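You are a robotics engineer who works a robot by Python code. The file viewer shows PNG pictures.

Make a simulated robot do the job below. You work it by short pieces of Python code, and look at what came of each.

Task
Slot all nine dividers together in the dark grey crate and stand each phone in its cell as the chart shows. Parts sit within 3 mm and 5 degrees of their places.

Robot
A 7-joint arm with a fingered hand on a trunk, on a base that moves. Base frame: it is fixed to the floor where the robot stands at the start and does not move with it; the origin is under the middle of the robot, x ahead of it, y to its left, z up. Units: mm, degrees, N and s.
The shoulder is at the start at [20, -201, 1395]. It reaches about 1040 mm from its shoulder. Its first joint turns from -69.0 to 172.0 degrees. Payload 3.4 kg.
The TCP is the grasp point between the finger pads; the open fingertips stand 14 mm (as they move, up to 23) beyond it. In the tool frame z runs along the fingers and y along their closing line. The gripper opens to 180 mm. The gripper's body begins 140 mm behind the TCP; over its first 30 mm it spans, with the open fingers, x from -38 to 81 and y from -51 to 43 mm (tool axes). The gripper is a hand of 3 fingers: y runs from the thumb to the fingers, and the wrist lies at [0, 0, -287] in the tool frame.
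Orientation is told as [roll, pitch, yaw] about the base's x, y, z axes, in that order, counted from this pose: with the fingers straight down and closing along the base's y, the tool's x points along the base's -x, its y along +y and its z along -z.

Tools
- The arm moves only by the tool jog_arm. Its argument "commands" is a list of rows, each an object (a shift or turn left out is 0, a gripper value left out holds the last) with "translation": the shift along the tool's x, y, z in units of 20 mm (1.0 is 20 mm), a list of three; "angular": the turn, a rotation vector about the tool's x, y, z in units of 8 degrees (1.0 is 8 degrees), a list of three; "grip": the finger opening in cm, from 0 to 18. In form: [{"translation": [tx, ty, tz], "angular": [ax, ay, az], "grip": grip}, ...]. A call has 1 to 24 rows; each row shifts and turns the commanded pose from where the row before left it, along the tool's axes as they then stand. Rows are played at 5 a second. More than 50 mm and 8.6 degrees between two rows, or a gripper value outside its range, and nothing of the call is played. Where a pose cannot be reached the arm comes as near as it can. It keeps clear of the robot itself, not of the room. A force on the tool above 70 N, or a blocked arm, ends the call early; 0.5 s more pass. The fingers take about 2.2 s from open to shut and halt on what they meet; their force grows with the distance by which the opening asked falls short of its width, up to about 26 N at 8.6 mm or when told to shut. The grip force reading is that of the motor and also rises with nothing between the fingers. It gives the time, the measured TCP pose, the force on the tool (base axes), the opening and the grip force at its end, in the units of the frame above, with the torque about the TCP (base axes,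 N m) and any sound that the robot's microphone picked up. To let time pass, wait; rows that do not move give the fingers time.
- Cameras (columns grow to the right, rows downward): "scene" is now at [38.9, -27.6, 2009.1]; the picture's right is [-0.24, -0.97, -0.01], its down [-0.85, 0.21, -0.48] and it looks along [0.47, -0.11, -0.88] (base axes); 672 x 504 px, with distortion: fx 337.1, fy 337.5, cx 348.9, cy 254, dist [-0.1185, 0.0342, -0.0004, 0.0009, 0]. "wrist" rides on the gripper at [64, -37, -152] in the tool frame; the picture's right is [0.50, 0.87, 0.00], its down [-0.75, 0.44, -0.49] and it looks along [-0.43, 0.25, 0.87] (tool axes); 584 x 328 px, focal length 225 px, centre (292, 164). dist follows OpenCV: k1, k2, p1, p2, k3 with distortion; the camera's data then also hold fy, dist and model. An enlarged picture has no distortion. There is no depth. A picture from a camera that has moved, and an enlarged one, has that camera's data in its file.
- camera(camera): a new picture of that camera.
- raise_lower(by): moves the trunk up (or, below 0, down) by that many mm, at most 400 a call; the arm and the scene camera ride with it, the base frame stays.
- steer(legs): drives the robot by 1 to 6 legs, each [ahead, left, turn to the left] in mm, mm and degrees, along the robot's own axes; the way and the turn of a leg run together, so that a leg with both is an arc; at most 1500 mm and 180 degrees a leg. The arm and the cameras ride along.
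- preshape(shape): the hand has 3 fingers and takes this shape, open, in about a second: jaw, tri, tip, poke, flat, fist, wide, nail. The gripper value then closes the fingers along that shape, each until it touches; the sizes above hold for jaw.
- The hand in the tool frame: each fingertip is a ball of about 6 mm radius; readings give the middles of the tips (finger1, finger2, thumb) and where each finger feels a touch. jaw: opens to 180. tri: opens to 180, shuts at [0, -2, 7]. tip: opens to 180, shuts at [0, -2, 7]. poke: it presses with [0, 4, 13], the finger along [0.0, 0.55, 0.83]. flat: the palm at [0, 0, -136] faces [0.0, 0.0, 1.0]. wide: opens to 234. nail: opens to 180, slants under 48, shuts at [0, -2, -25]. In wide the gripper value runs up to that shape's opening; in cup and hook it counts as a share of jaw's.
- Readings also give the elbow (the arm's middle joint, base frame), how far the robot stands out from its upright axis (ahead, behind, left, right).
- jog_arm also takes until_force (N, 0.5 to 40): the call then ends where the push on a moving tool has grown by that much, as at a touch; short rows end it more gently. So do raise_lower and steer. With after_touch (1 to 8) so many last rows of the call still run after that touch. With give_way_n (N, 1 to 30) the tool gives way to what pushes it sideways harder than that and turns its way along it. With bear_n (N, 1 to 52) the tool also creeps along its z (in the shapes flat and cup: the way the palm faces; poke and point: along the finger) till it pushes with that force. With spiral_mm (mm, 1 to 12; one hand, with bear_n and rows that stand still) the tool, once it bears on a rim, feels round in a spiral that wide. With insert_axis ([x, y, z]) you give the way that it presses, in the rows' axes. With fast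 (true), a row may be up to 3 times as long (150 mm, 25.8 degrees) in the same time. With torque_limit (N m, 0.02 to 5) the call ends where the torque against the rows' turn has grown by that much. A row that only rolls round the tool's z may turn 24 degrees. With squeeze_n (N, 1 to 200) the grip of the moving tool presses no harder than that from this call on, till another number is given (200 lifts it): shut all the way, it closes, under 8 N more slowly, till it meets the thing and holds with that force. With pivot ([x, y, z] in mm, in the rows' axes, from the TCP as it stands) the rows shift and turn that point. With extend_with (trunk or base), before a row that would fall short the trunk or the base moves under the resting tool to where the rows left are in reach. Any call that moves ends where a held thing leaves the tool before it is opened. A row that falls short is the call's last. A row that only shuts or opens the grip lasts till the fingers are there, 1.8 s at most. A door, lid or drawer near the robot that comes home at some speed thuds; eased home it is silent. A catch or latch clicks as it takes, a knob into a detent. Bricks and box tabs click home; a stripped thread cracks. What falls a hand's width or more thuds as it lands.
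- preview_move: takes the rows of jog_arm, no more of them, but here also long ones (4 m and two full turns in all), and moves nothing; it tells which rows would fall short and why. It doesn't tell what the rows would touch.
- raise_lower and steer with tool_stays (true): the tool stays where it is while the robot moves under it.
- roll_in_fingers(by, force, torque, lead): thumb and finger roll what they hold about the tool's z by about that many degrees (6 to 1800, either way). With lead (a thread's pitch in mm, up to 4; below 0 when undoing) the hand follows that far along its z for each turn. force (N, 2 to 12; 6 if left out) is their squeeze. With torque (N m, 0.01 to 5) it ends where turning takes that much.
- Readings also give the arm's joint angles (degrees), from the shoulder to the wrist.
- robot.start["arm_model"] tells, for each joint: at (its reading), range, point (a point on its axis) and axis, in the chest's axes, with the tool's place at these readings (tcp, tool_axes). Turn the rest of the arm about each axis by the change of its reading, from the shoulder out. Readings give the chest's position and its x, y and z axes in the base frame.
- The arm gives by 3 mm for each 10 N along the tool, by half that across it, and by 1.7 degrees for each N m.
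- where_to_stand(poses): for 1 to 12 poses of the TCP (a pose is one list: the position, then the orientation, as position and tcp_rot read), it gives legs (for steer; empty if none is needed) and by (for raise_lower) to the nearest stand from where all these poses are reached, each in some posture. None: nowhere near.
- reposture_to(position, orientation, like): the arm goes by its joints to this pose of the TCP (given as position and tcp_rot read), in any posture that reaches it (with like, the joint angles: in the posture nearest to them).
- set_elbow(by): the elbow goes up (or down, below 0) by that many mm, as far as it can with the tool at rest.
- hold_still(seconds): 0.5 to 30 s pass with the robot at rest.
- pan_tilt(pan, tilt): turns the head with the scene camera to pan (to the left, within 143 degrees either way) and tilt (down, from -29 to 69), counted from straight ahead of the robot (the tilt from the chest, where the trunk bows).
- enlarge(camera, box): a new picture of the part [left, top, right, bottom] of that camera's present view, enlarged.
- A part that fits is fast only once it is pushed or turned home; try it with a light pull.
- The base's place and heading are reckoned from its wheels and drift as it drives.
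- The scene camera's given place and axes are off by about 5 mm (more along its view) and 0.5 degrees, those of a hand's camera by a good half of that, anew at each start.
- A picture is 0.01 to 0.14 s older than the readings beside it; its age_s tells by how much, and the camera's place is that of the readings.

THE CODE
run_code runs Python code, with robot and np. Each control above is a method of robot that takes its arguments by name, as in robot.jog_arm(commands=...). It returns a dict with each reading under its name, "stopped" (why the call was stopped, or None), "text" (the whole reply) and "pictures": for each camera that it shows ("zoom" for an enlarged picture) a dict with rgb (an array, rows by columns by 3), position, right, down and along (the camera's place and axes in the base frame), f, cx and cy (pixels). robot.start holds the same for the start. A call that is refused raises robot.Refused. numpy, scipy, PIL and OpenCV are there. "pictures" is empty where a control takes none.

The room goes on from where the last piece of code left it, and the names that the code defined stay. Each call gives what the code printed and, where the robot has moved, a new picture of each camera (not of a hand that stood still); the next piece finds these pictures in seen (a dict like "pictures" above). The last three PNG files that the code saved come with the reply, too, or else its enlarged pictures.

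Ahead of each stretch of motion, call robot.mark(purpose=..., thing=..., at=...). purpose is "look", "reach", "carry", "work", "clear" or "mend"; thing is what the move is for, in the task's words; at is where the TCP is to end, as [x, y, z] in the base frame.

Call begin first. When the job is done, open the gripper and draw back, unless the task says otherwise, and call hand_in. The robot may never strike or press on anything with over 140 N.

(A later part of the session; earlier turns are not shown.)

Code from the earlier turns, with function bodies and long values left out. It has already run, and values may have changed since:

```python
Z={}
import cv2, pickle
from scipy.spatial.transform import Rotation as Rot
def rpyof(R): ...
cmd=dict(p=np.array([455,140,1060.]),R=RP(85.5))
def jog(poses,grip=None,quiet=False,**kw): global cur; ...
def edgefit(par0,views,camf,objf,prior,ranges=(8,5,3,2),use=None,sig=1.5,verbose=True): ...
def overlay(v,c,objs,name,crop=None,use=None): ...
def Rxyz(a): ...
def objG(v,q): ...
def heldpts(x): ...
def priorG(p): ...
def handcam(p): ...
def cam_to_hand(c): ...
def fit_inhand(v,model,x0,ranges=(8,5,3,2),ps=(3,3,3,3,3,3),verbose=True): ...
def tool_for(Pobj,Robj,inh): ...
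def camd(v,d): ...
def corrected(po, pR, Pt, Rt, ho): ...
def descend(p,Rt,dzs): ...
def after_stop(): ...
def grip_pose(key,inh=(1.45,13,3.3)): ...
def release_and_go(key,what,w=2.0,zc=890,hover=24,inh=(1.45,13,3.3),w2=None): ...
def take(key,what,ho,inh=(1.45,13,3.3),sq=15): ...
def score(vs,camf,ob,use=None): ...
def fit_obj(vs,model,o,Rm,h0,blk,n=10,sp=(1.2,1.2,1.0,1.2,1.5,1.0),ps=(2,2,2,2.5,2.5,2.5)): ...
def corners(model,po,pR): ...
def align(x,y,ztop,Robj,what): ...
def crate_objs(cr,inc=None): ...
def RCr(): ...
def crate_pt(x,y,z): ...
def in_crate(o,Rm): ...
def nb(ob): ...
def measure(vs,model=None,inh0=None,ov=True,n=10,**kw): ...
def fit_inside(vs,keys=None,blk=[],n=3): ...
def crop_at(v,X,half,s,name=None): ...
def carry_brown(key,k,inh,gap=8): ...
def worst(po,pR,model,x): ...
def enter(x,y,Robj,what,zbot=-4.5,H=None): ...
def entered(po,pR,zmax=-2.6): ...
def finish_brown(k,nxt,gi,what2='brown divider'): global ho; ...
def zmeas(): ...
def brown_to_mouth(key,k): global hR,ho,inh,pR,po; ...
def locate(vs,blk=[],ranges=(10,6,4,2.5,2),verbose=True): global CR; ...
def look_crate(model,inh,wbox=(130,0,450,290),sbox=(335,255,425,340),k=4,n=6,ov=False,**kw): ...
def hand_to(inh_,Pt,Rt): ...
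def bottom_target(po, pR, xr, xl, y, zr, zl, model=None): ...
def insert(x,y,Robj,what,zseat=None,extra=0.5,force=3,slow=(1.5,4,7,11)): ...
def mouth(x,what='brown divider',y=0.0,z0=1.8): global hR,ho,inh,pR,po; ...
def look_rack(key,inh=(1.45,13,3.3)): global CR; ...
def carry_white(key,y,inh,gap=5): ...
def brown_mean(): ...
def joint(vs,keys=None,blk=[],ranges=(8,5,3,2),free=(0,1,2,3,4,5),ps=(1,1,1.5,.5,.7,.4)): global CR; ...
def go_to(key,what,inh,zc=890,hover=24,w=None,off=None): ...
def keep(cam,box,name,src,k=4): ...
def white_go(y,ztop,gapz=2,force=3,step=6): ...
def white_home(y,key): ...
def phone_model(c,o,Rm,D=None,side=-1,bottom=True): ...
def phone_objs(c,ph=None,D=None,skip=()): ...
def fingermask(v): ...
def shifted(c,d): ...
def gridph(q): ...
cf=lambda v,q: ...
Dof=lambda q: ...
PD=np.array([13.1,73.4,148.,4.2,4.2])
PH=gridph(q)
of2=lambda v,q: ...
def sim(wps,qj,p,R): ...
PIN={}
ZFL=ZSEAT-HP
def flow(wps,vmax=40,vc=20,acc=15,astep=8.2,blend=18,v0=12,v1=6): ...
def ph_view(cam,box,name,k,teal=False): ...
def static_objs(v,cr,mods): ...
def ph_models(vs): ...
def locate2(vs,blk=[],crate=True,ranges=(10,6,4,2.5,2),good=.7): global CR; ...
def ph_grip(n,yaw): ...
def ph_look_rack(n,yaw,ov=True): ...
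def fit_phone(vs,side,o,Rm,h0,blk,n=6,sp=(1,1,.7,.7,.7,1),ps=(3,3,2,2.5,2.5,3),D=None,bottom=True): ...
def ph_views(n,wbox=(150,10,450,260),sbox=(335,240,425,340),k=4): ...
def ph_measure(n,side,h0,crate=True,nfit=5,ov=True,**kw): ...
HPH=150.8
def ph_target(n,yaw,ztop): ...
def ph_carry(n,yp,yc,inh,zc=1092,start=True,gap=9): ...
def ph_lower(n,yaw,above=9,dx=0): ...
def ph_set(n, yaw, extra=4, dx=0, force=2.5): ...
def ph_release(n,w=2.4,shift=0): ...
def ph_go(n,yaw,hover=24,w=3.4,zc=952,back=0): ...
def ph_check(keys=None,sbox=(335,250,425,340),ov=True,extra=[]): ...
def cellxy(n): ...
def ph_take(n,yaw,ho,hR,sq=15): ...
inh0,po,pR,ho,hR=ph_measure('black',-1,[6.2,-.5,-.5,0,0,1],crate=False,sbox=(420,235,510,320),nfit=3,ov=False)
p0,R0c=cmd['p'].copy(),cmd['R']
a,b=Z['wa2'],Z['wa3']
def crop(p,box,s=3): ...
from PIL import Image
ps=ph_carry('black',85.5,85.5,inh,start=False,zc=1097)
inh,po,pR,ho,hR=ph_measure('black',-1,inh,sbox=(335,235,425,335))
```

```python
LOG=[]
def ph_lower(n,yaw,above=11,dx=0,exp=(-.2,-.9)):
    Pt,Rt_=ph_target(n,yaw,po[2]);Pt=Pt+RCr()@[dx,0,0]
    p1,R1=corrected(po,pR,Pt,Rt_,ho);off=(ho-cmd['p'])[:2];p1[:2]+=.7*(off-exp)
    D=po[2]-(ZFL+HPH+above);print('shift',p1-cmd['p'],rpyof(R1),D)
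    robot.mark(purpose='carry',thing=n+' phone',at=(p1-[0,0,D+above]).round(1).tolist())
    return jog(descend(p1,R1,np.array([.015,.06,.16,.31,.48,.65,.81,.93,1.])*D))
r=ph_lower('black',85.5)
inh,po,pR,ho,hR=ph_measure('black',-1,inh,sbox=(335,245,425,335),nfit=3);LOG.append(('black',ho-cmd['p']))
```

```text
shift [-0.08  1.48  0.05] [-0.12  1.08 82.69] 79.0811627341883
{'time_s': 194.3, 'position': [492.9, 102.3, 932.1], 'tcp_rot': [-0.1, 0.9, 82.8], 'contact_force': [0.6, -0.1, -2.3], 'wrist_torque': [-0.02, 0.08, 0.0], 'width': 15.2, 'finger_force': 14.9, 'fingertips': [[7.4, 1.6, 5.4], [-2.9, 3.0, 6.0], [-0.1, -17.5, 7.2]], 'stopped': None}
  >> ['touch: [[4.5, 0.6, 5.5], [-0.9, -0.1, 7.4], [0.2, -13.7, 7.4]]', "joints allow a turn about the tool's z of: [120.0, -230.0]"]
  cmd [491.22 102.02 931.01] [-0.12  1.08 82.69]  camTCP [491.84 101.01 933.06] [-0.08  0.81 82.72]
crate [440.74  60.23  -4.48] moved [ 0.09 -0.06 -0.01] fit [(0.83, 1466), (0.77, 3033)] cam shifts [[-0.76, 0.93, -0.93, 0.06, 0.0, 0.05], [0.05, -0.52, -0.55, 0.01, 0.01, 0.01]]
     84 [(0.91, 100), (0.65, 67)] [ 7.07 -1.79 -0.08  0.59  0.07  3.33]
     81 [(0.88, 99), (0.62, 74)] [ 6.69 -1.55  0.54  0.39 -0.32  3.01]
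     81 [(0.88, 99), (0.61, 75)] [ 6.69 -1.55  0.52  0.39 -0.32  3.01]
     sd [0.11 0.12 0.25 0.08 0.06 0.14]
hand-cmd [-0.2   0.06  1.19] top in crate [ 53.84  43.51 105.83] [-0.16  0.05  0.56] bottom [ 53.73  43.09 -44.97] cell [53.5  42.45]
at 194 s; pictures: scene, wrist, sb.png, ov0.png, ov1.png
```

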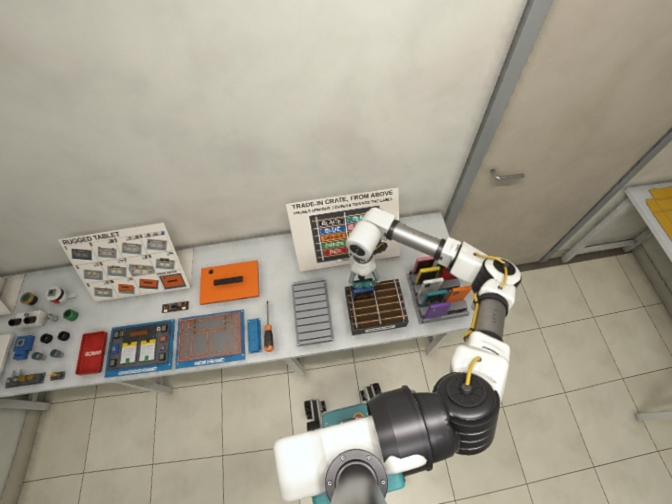

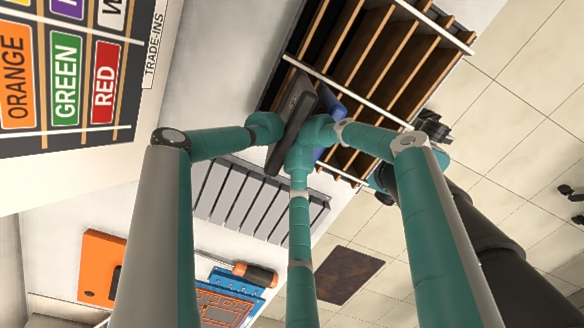

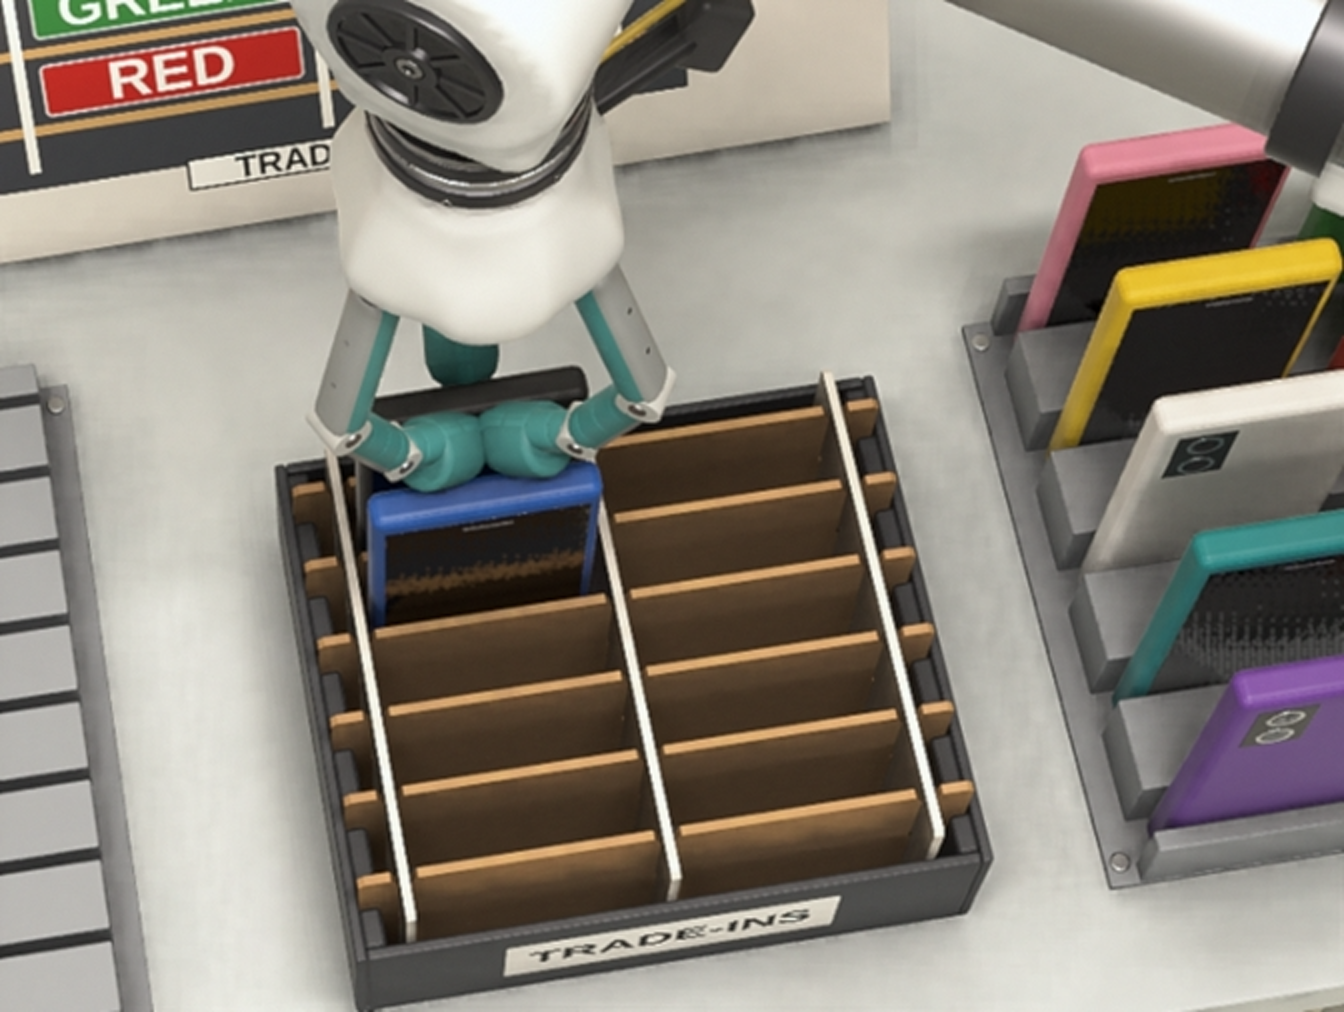

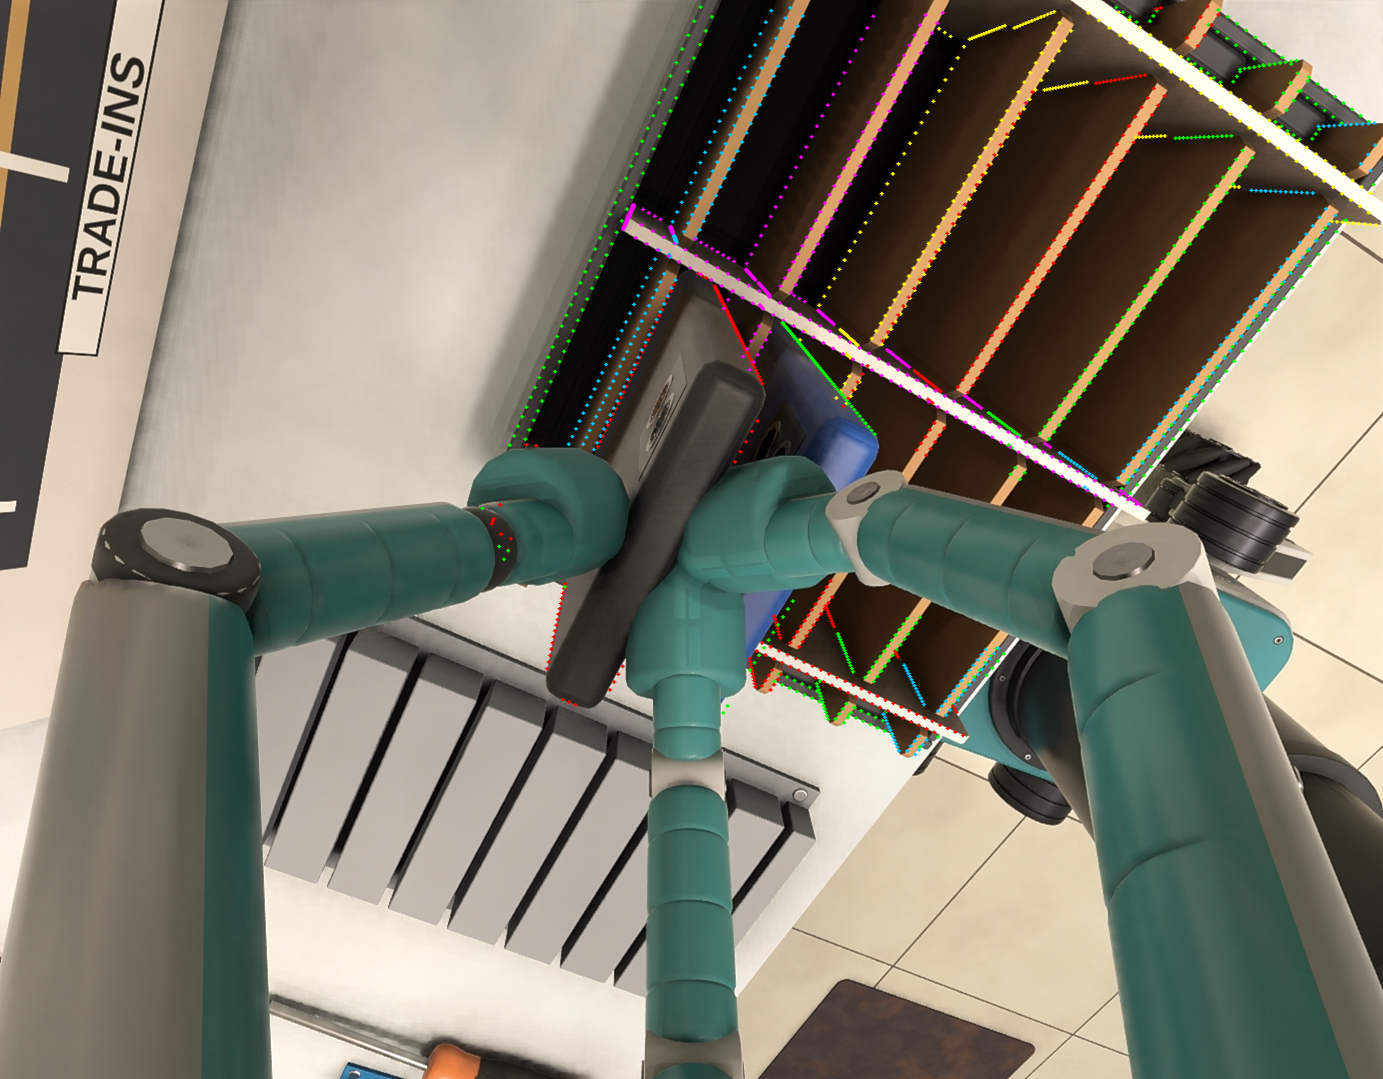

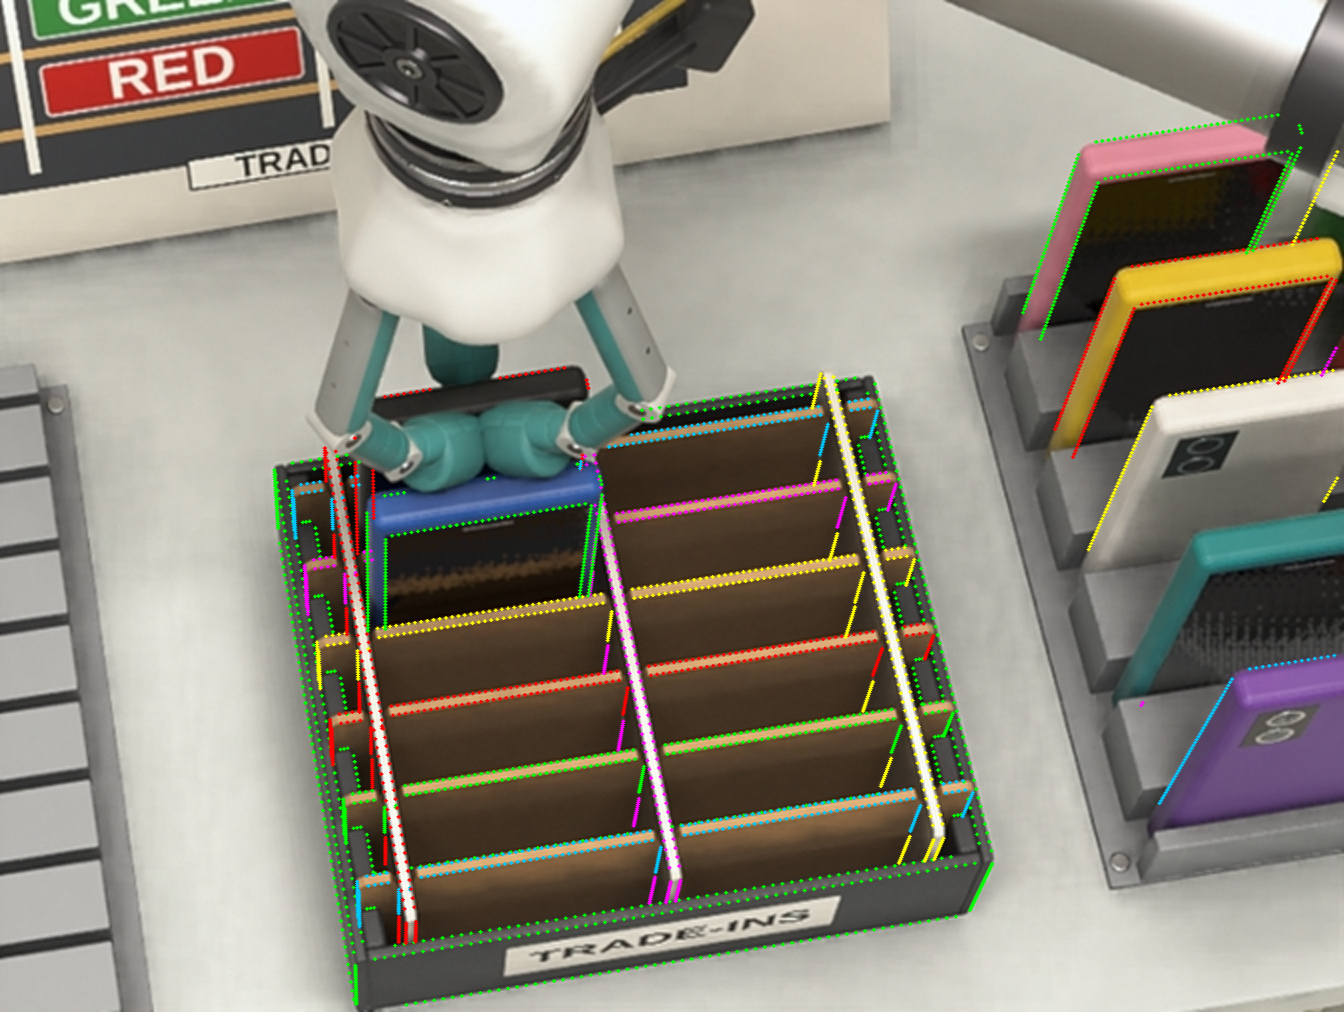

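```python
def ph_set(n,yaw,extra=4,dx=0,force=2.5,exp=(-.3,-.3)):
    foot=po+pR@[0,0,-HPH];Pt,Rt_=ph_target(n,yaw,foot[2]);Pt=Pt+RCr()@[dx,0,0]
    dR=Rot.from_rotvec(.6*Rot.from_matrix(Rt_@pR.T).as_rotvec()).as_matrix()
    p1=cmd['p']+(Pt+dR@(ho-foot))-ho;R1=dR@cmd['R'];p1[:2]+=.4*((ho-cmd['p'])[:2]-exp);D=foot[2]-ZFL;z0=zmeas();print('shift',p1-cmd['p'],rpyof(R1),D)
    robot.mark(purpose='carry',thing=n+' phone',at=(p1-[0,0,D]).round(1).tolist())
    dz=([2.5,6] if D>9.5 else [2]);dz+=list(np.arange(dz[-1]+2.5,D+extra+.1,1.8))
    r=jog(descend(p1,R1,dz),until_force=force)
    if r['stopped']:after_stop()
    went=z0-zmeas();print('went',went,'expected',D);return bool(r['stopped']) and abs(went-D)<3
ok=ph_set('black',85.5,extra=5,dx=.2);print(ok)
if ok:
    r=ph_release('black',2.3)
    inh2,po,pR,ho,hR=ph_measure('black',-1,inh,sbox=(335,245,425,335),nfit=3)
```

```text
shift [-0.11 -0.7   0.  ] [-0.14  0.98 82.35] 11.756099663674718
{'time_s': 196.3, 'position': [492.0, 101.2, 919.1], 'tcp_rot': [-0.1, 0.8, 82.3], 'contact_force': [0.4, -0.5, -1.3], 'wrist_torque': [0.03, 0.0, 0.02], 'width': 15.1, 'finger_force': 15.1, 'fingertips': [[7.4, 1.6, 5.4], [-1.0, 3.7, 6.4], [-0.1, -17.5, 7.2]], 'stopped': "stopped in row 7: the force on the tool changed by as much as was asked; the commanded pose now lies on the row's line, as far along as the tool got"}
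  >> ['touch: [[5.1, 0.0, 4.7], [-0.4, -0.7, 6.7], [-0.3, -13.9, 7.0]]', "joints allow a turn about the tool's z of: [140.0, -230.0]", "stopped in row 7: the force on the tool changed by as much as was asked; the commanded pose now lies on the row's line, as far along as the tool got"]
  cmd [491.12 101.32 915.31] [-0.14  0.98 82.35]  camTCP [491.68 100.58 919.52] [ 0.02  0.72 82.31]
went 13.2707101602806 expected 11.756099663674718
True
{'time_s': 197.4, 'position': [491.5, 101.1, 919.1], 'tcp_rot': [-0.1, 0.8, 82.3], 'contact_force': [0.2, 0.4, -0.7], 'wrist_torque': [0.0, 0.02, 0.0], 'width': 21.5, 'finger_force': 0.1, 'fingertips': [[10.0, 4.4, 5.1], [-3.7, 5.2, 5.1], [-0.8, -20.8, 7.3]], 'stopped': None}
  >> ['mean force: [0.02, 0.29, -0.27]', "joints allow a turn about the tool's z of: [140.0, -230.0]"]
  cmd [491.12 101.32 919.31] [-0.14  0.98 82.35]  camTCP [491.28 100.49 919.53] [ 0.02  0.71 82.32]
crate [440.67  60.2   -4.47] moved [-0.07 -0.03  0.01] fit [(0.81, 1324), (0.75, 3019)] cam shifts [[-0.93, 0.58, -0.28, 0.03, -0.01, -0.04], [0.13, -0.16, -0.6, -0.01, 0.02, 0.02]]
     83 [(0.89, 96), (0.81, 51)] [ 8.07 -1.92 -0.06  0.73  0.42  6.25]
     83 [(0.89, 96), (0.81, 51)] [ 8.07 -1.9  -0.06  0.71  0.42  6.25]
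     83 [(0.89, 96), (0.81, 51)] [ 8.08 -1.91 -0.06  0.72  0.43  6.25]
     sd [0.09 0.15 0.24 0.13 0.07 0.13]
hand-cmd [-0.71 -0.14 -0.03] top in crate [54.34 42.35 92.92] [0.05 0.52 2.99] bottom [ 52.98  42.41 -57.87] cell [53.5  42.45]
at 197 s; pictures: scene, wrist, sb.png, ov0.png, ov1.png
```

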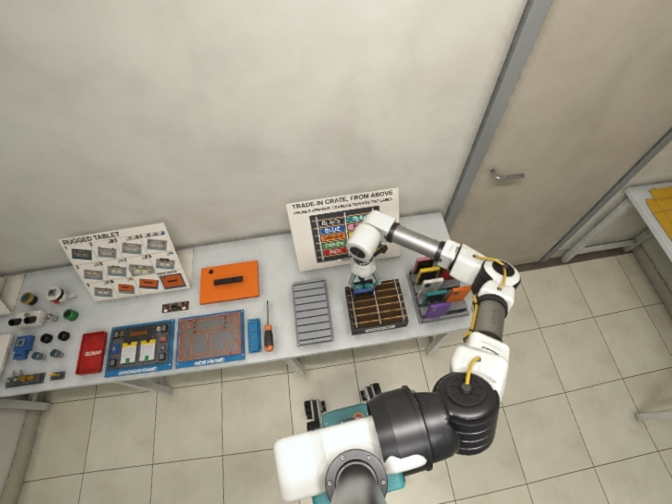

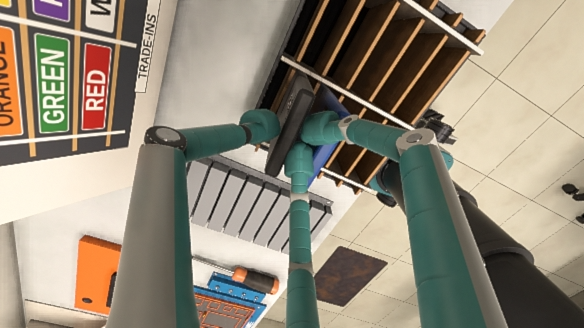

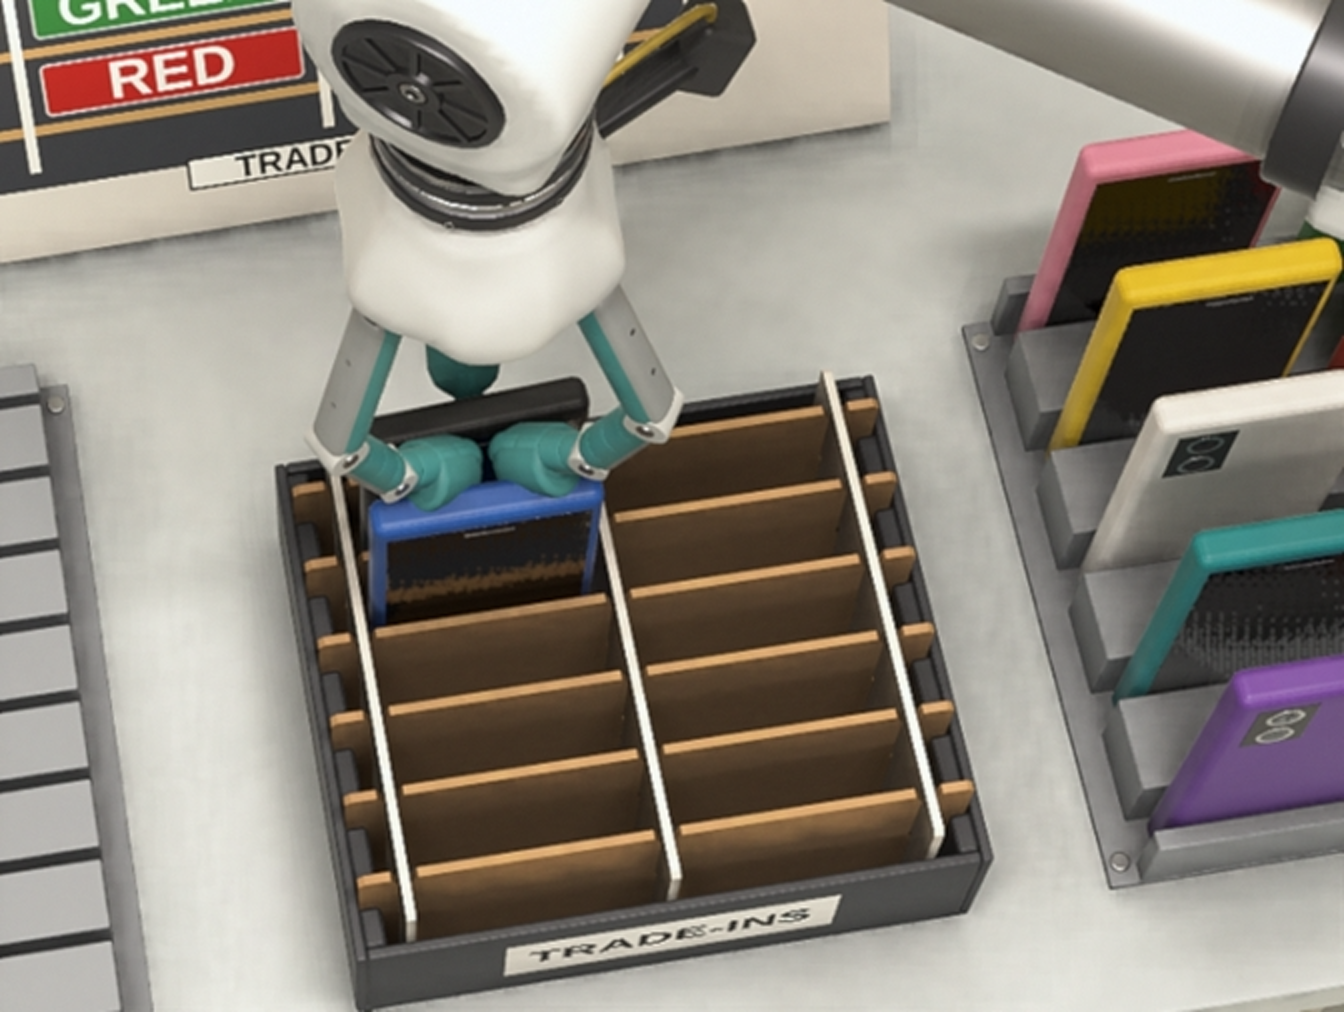

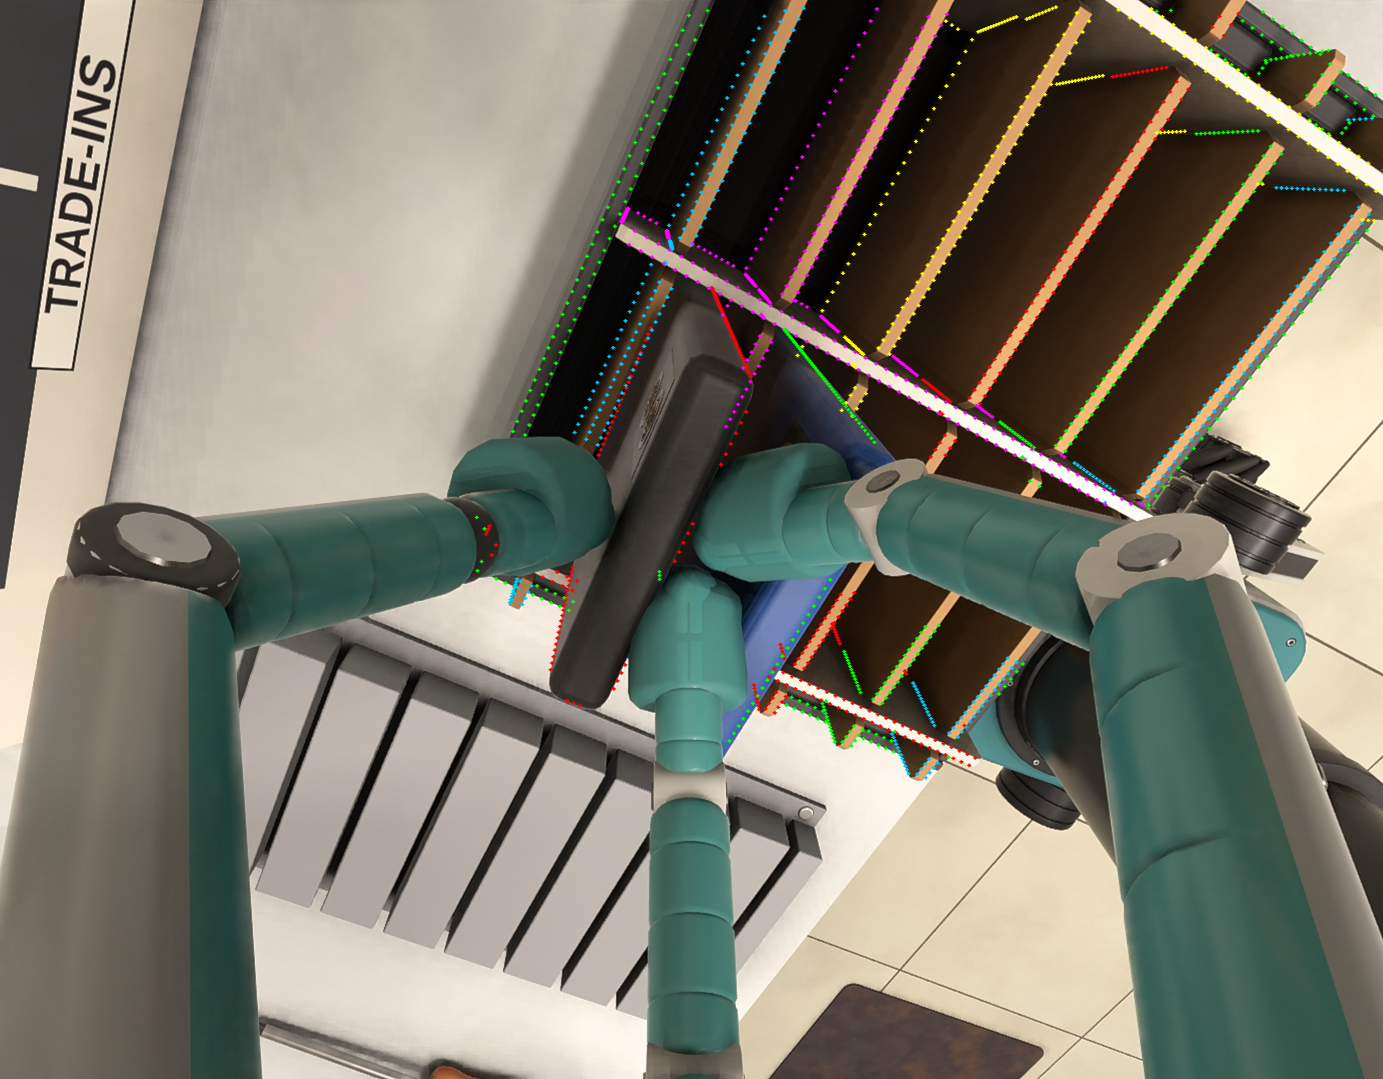

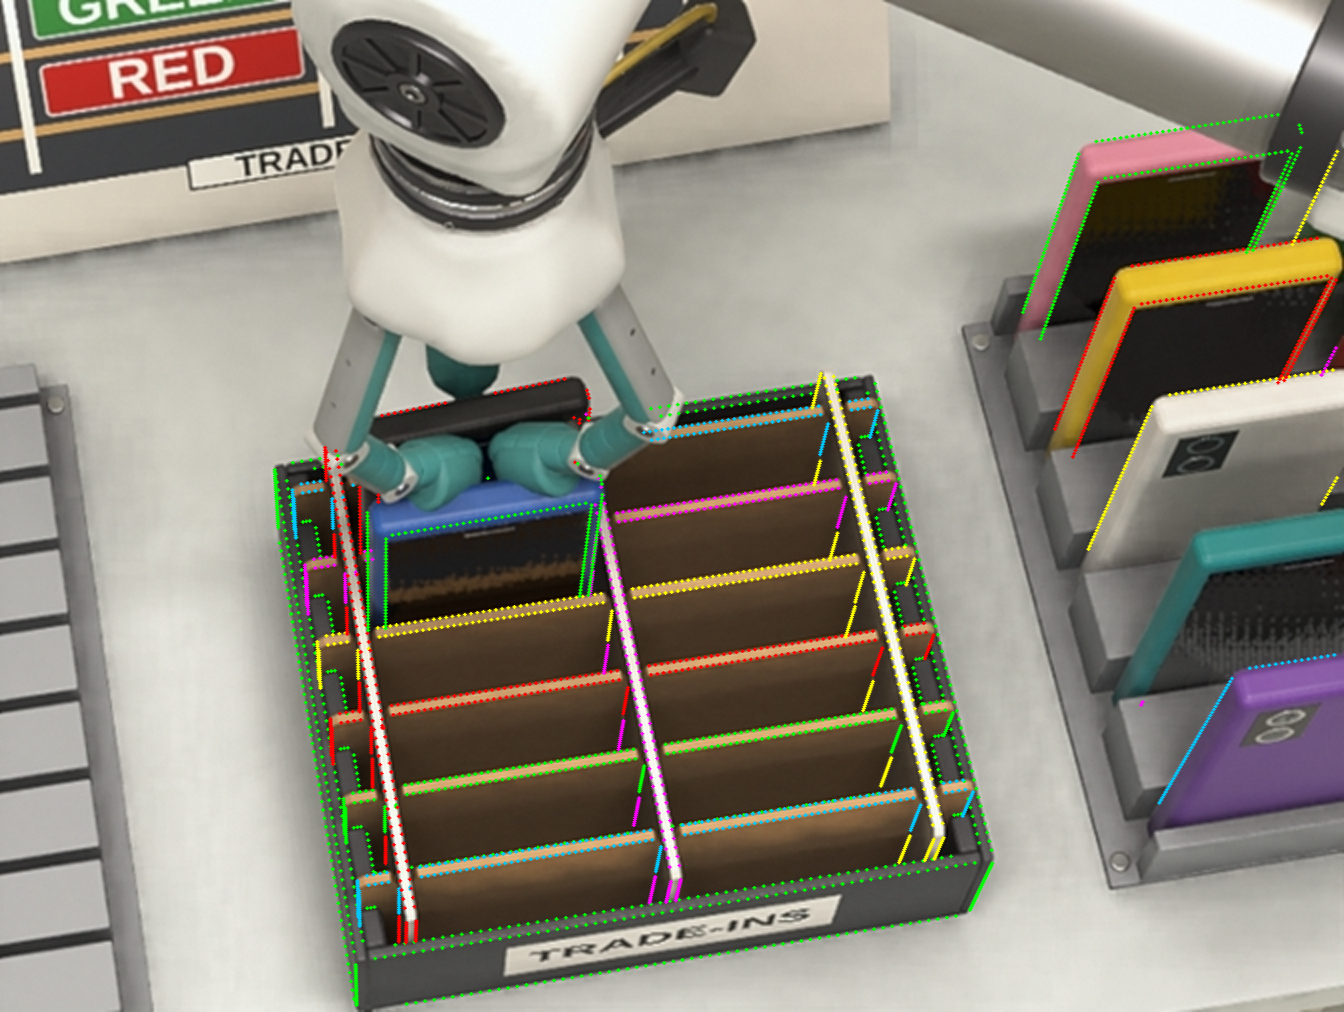

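```python
PIN['black']=np.array([53.2,42.4,93.3,0,0,3.0]);PIN['blue'][2]=93.3
HPH=150.1;PD[2]=150.5
GPH=np.array([6.3,0,0.6])
r=ph_go('orange',85.5,back=0.3)
ho,hR=ph_look_rack('orange',85.5)
ph_check()
```

```text
15 every row is in reach
{'time_s': 200.9, 'position': [385.0, -239.2, 941.3], 'tcp_rot': [0.0, 0.2, 85.5], 'contact_force': [-0.1, -0.6, 0.1], 'wrist_torque': [0.01, -0.01, 0.02], 'width': 34.2, 'finger_force': 0.1, 'fingertips': [[20.2, 11.5, 7.2], [-19.8, 12.4, 7.8], [-0.1, -24.7, 7.0]], 'stopped': None}
  >> ["joints allow a turn about the tool's z of: [150.0, -180.0]"]
  cmd [ 386.07 -235.43  940.  ] [ 0.    0.   85.56]  camTCP [ 384.07 -237.29  942.45] [-0.    0.04 85.47]
crate [440.67  60.2   -4.47] moved [0. 0. 0.] fit [(0.78, 1430)] cam shifts [[0.7, 1.56, -0.47, -0.01, 0.02, 0.03]]
hand-cmd [-1.4  -0.33  1.99] to go [  1.4    0.63 -25.19] rot [ 0.05 -0.02  0.06]
crate [440.56  60.21  -4.45] moved [-0.11  0.01  0.02] fit [(0.76, 3378)] cam shifts [[0.25, -0.6, -0.42, 0.0, 0.02, 0.02]]
blue off cell centre [1.25 1.22] angles [ 0.03 -0.02  0.36]
black off cell centre [-0.45 -0.02] angles [-0.   -0.01  3.29]
[[(0.71, 305)]]
at 201 s; pictures: scene, wrist, ov0.png, sc.png, ov1.png
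```

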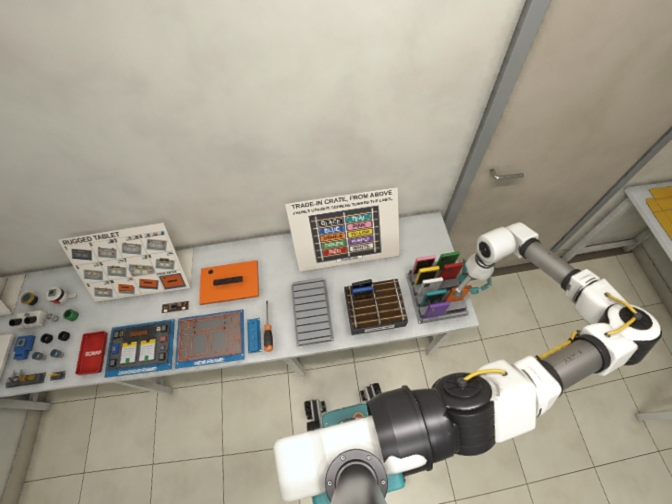

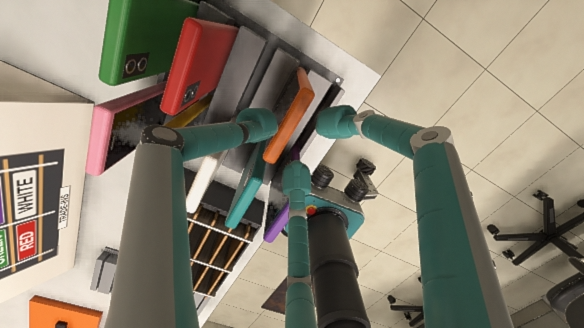

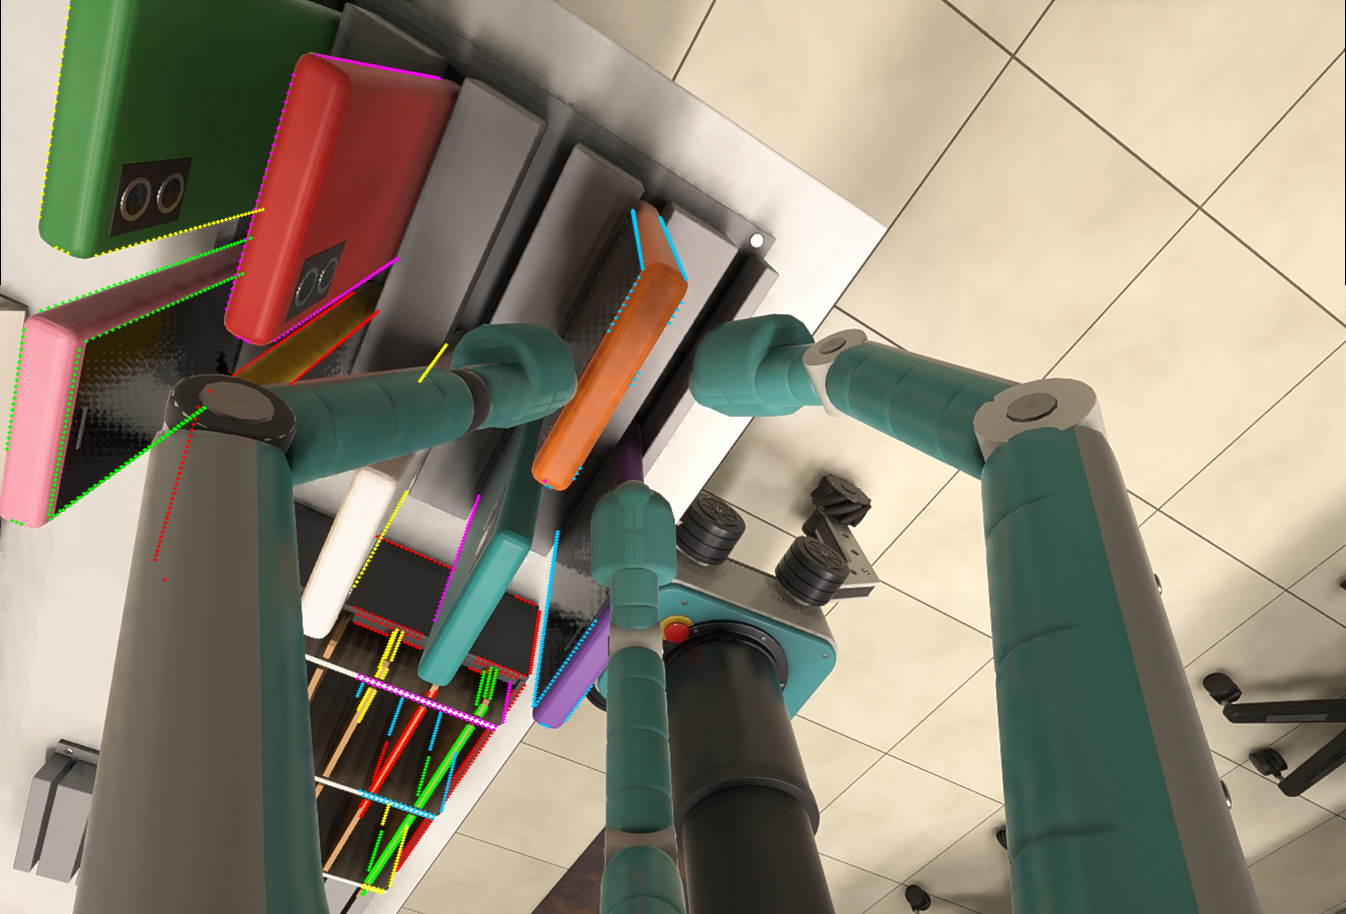

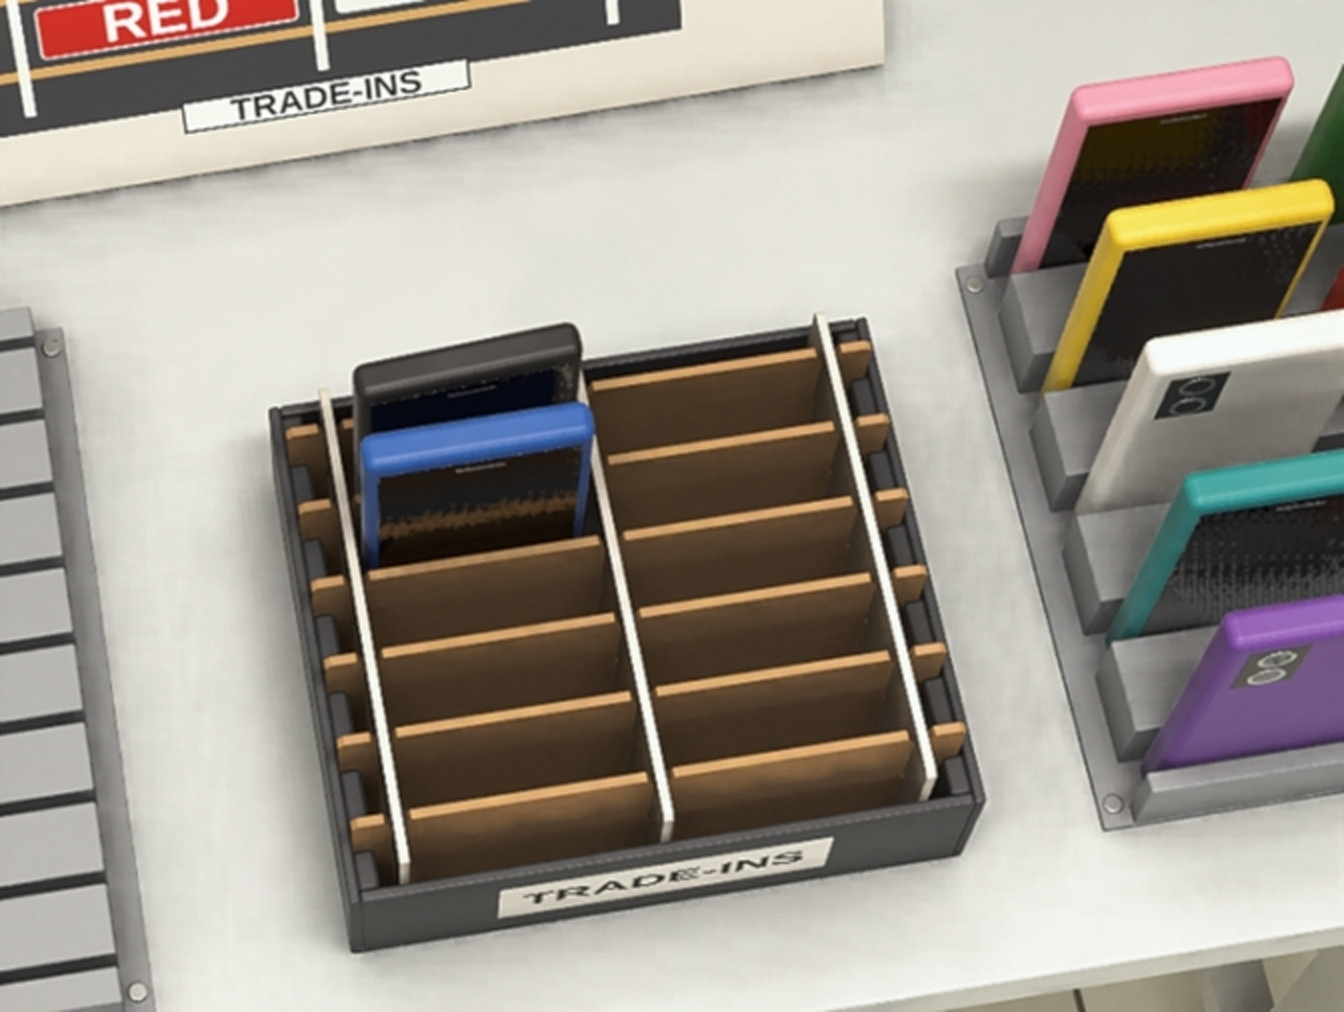

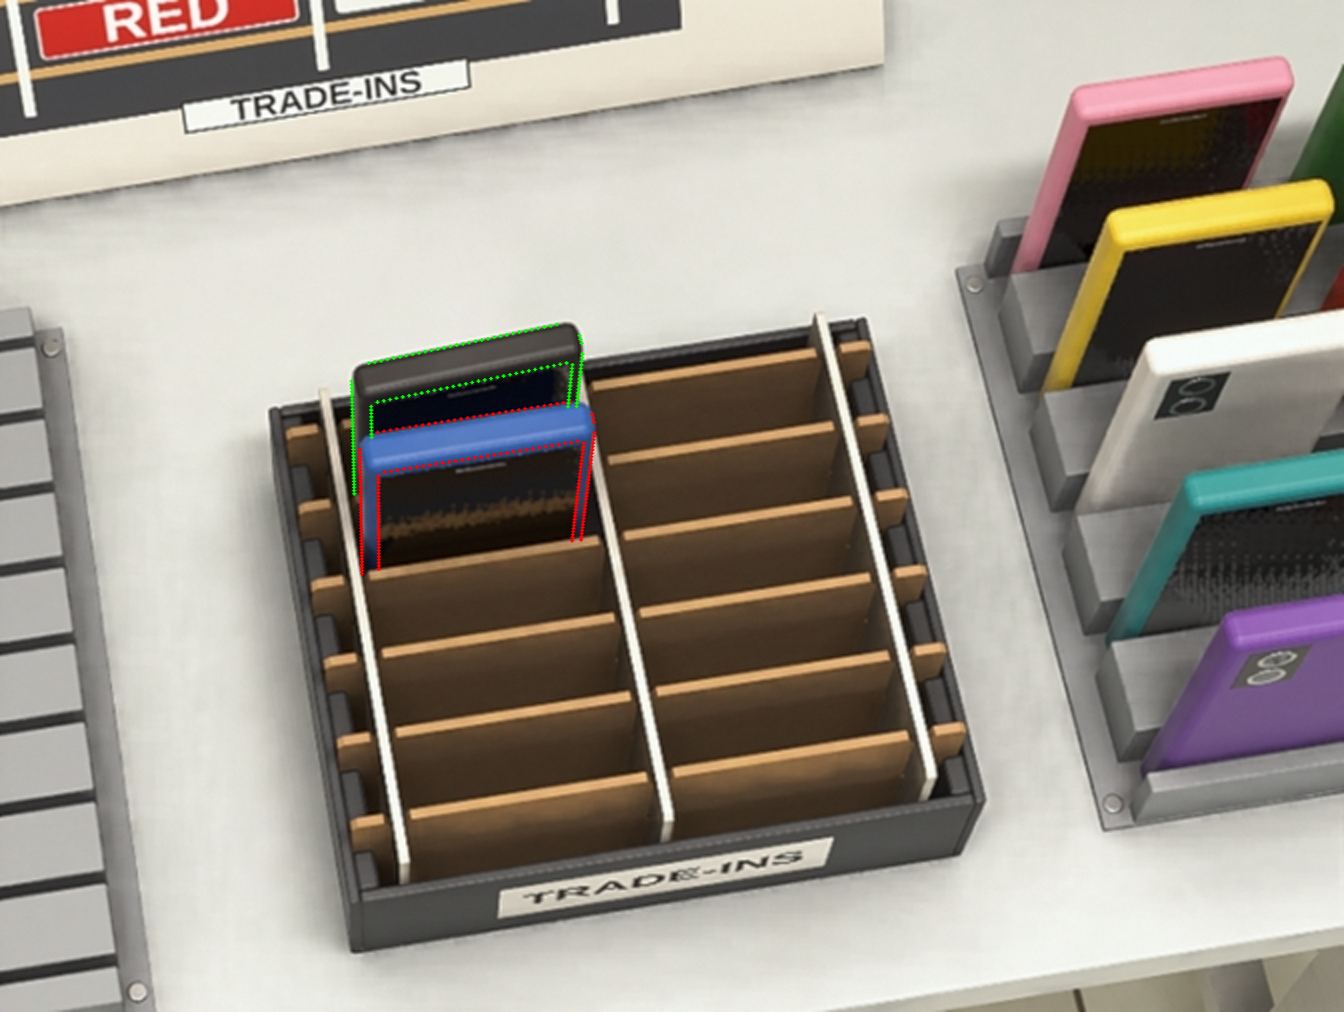

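```python
PIN['blue']=np.array([26.4,44.0,93.3,0,0,.7])
ok=ph_take('orange',85.5,ho,hR);print(ok)
pb=PH.pop('orange')
inh0,po,pR,ho,hR=ph_measure('orange',1,[6.2,-.5,1.2,0,0,1],crate=False,sbox=(420,245,510,325),nfit=3,ov=True)
```

```text
{'time_s': 202.4, 'position': [388.1, -237.3, 916.3], 'tcp_rot': [0.0, 0.2, 85.5], 'contact_force': [0.0, -0.3, 0.3], 'wrist_torque': [0.02, -0.01, -0.03], 'width': 34.2, 'finger_force': 0.1, 'fingertips': [[20.2, 11.5, 7.2], [-19.8, 12.4, 7.8], [-0.1, -24.7, 7.0]], 'stopped': None}
  >> ["joints allow a turn about the tool's z of: [150.0, -180.0]"]
  cmd [ 387.47 -234.8   914.81] [ 0.    0.   85.56]  camTCP [ 387.46 -236.91  916.46] [ 0.07  0.35 85.33]
{'time_s': 204.9, 'position': [387.9, -237.6, 914.2], 'tcp_rot': [0.1, 0.2, 85.3], 'contact_force': [-0.1, 0.7, 0.7], 'wrist_torque': [-0.02, 0.0, -0.03], 'width': 13.5, 'finger_force': 15.4, 'fingertips': [[5.9, 5.4, 5.8], [-2.2, 4.2, 6.0], [-0.4, -14.8, 7.5]], 'stopped': None}
  >> ['mean force: [-0.09, 0.05, 0.02]', 'touch: [[3.8, 2.9, 5.0], [-1.4, 2.1, 5.9], [-0.2, -12.0, 7.5]]', "joints allow a turn about the tool's z of: [150.0, -180.0]"]
  cmd [ 387.47 -234.8   914.81] [ 0.    0.   85.56]  camTCP [ 385.94 -235.17  915.02] [ 0.09  0.12 85.44]
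True
crate [440.56  60.21  -4.45] moved [0. 0. 0.] fit [(0.77, 790), (0.7, 828)] cam shifts [[2.0, 0.81, -0.77, 0.08, -0.06, 0.01], [-0.73, 0.35, 0.99, -0.01, 0.0, 0.02]]
     111 [(0.88, 146), (0.6, 89)] [ 4.82 -2.69  2.33  0.49  0.3   1.15]
     111 [(0.88, 146), (0.6, 89)] [ 4.82 -2.69  2.33  0.5   0.31  1.15]
     111 [(0.88, 146), (0.6, 89)] [ 4.82 -2.69  2.33  0.5   0.31  1.15]
     sd [0.07 0.1  0.28 0.15 0.17 0.09]
hand-cmd [ 0.6   0.66 -0.5 ] top in crate [ -24.67 -300.23   90.33] [0.46 0.34 1.05] bottom [ -25.59 -299.05  -59.77] cell [-0.1  42.45]
at 205 s; pictures: scene, wrist, sb.png, ov0.png, ov1.png
```

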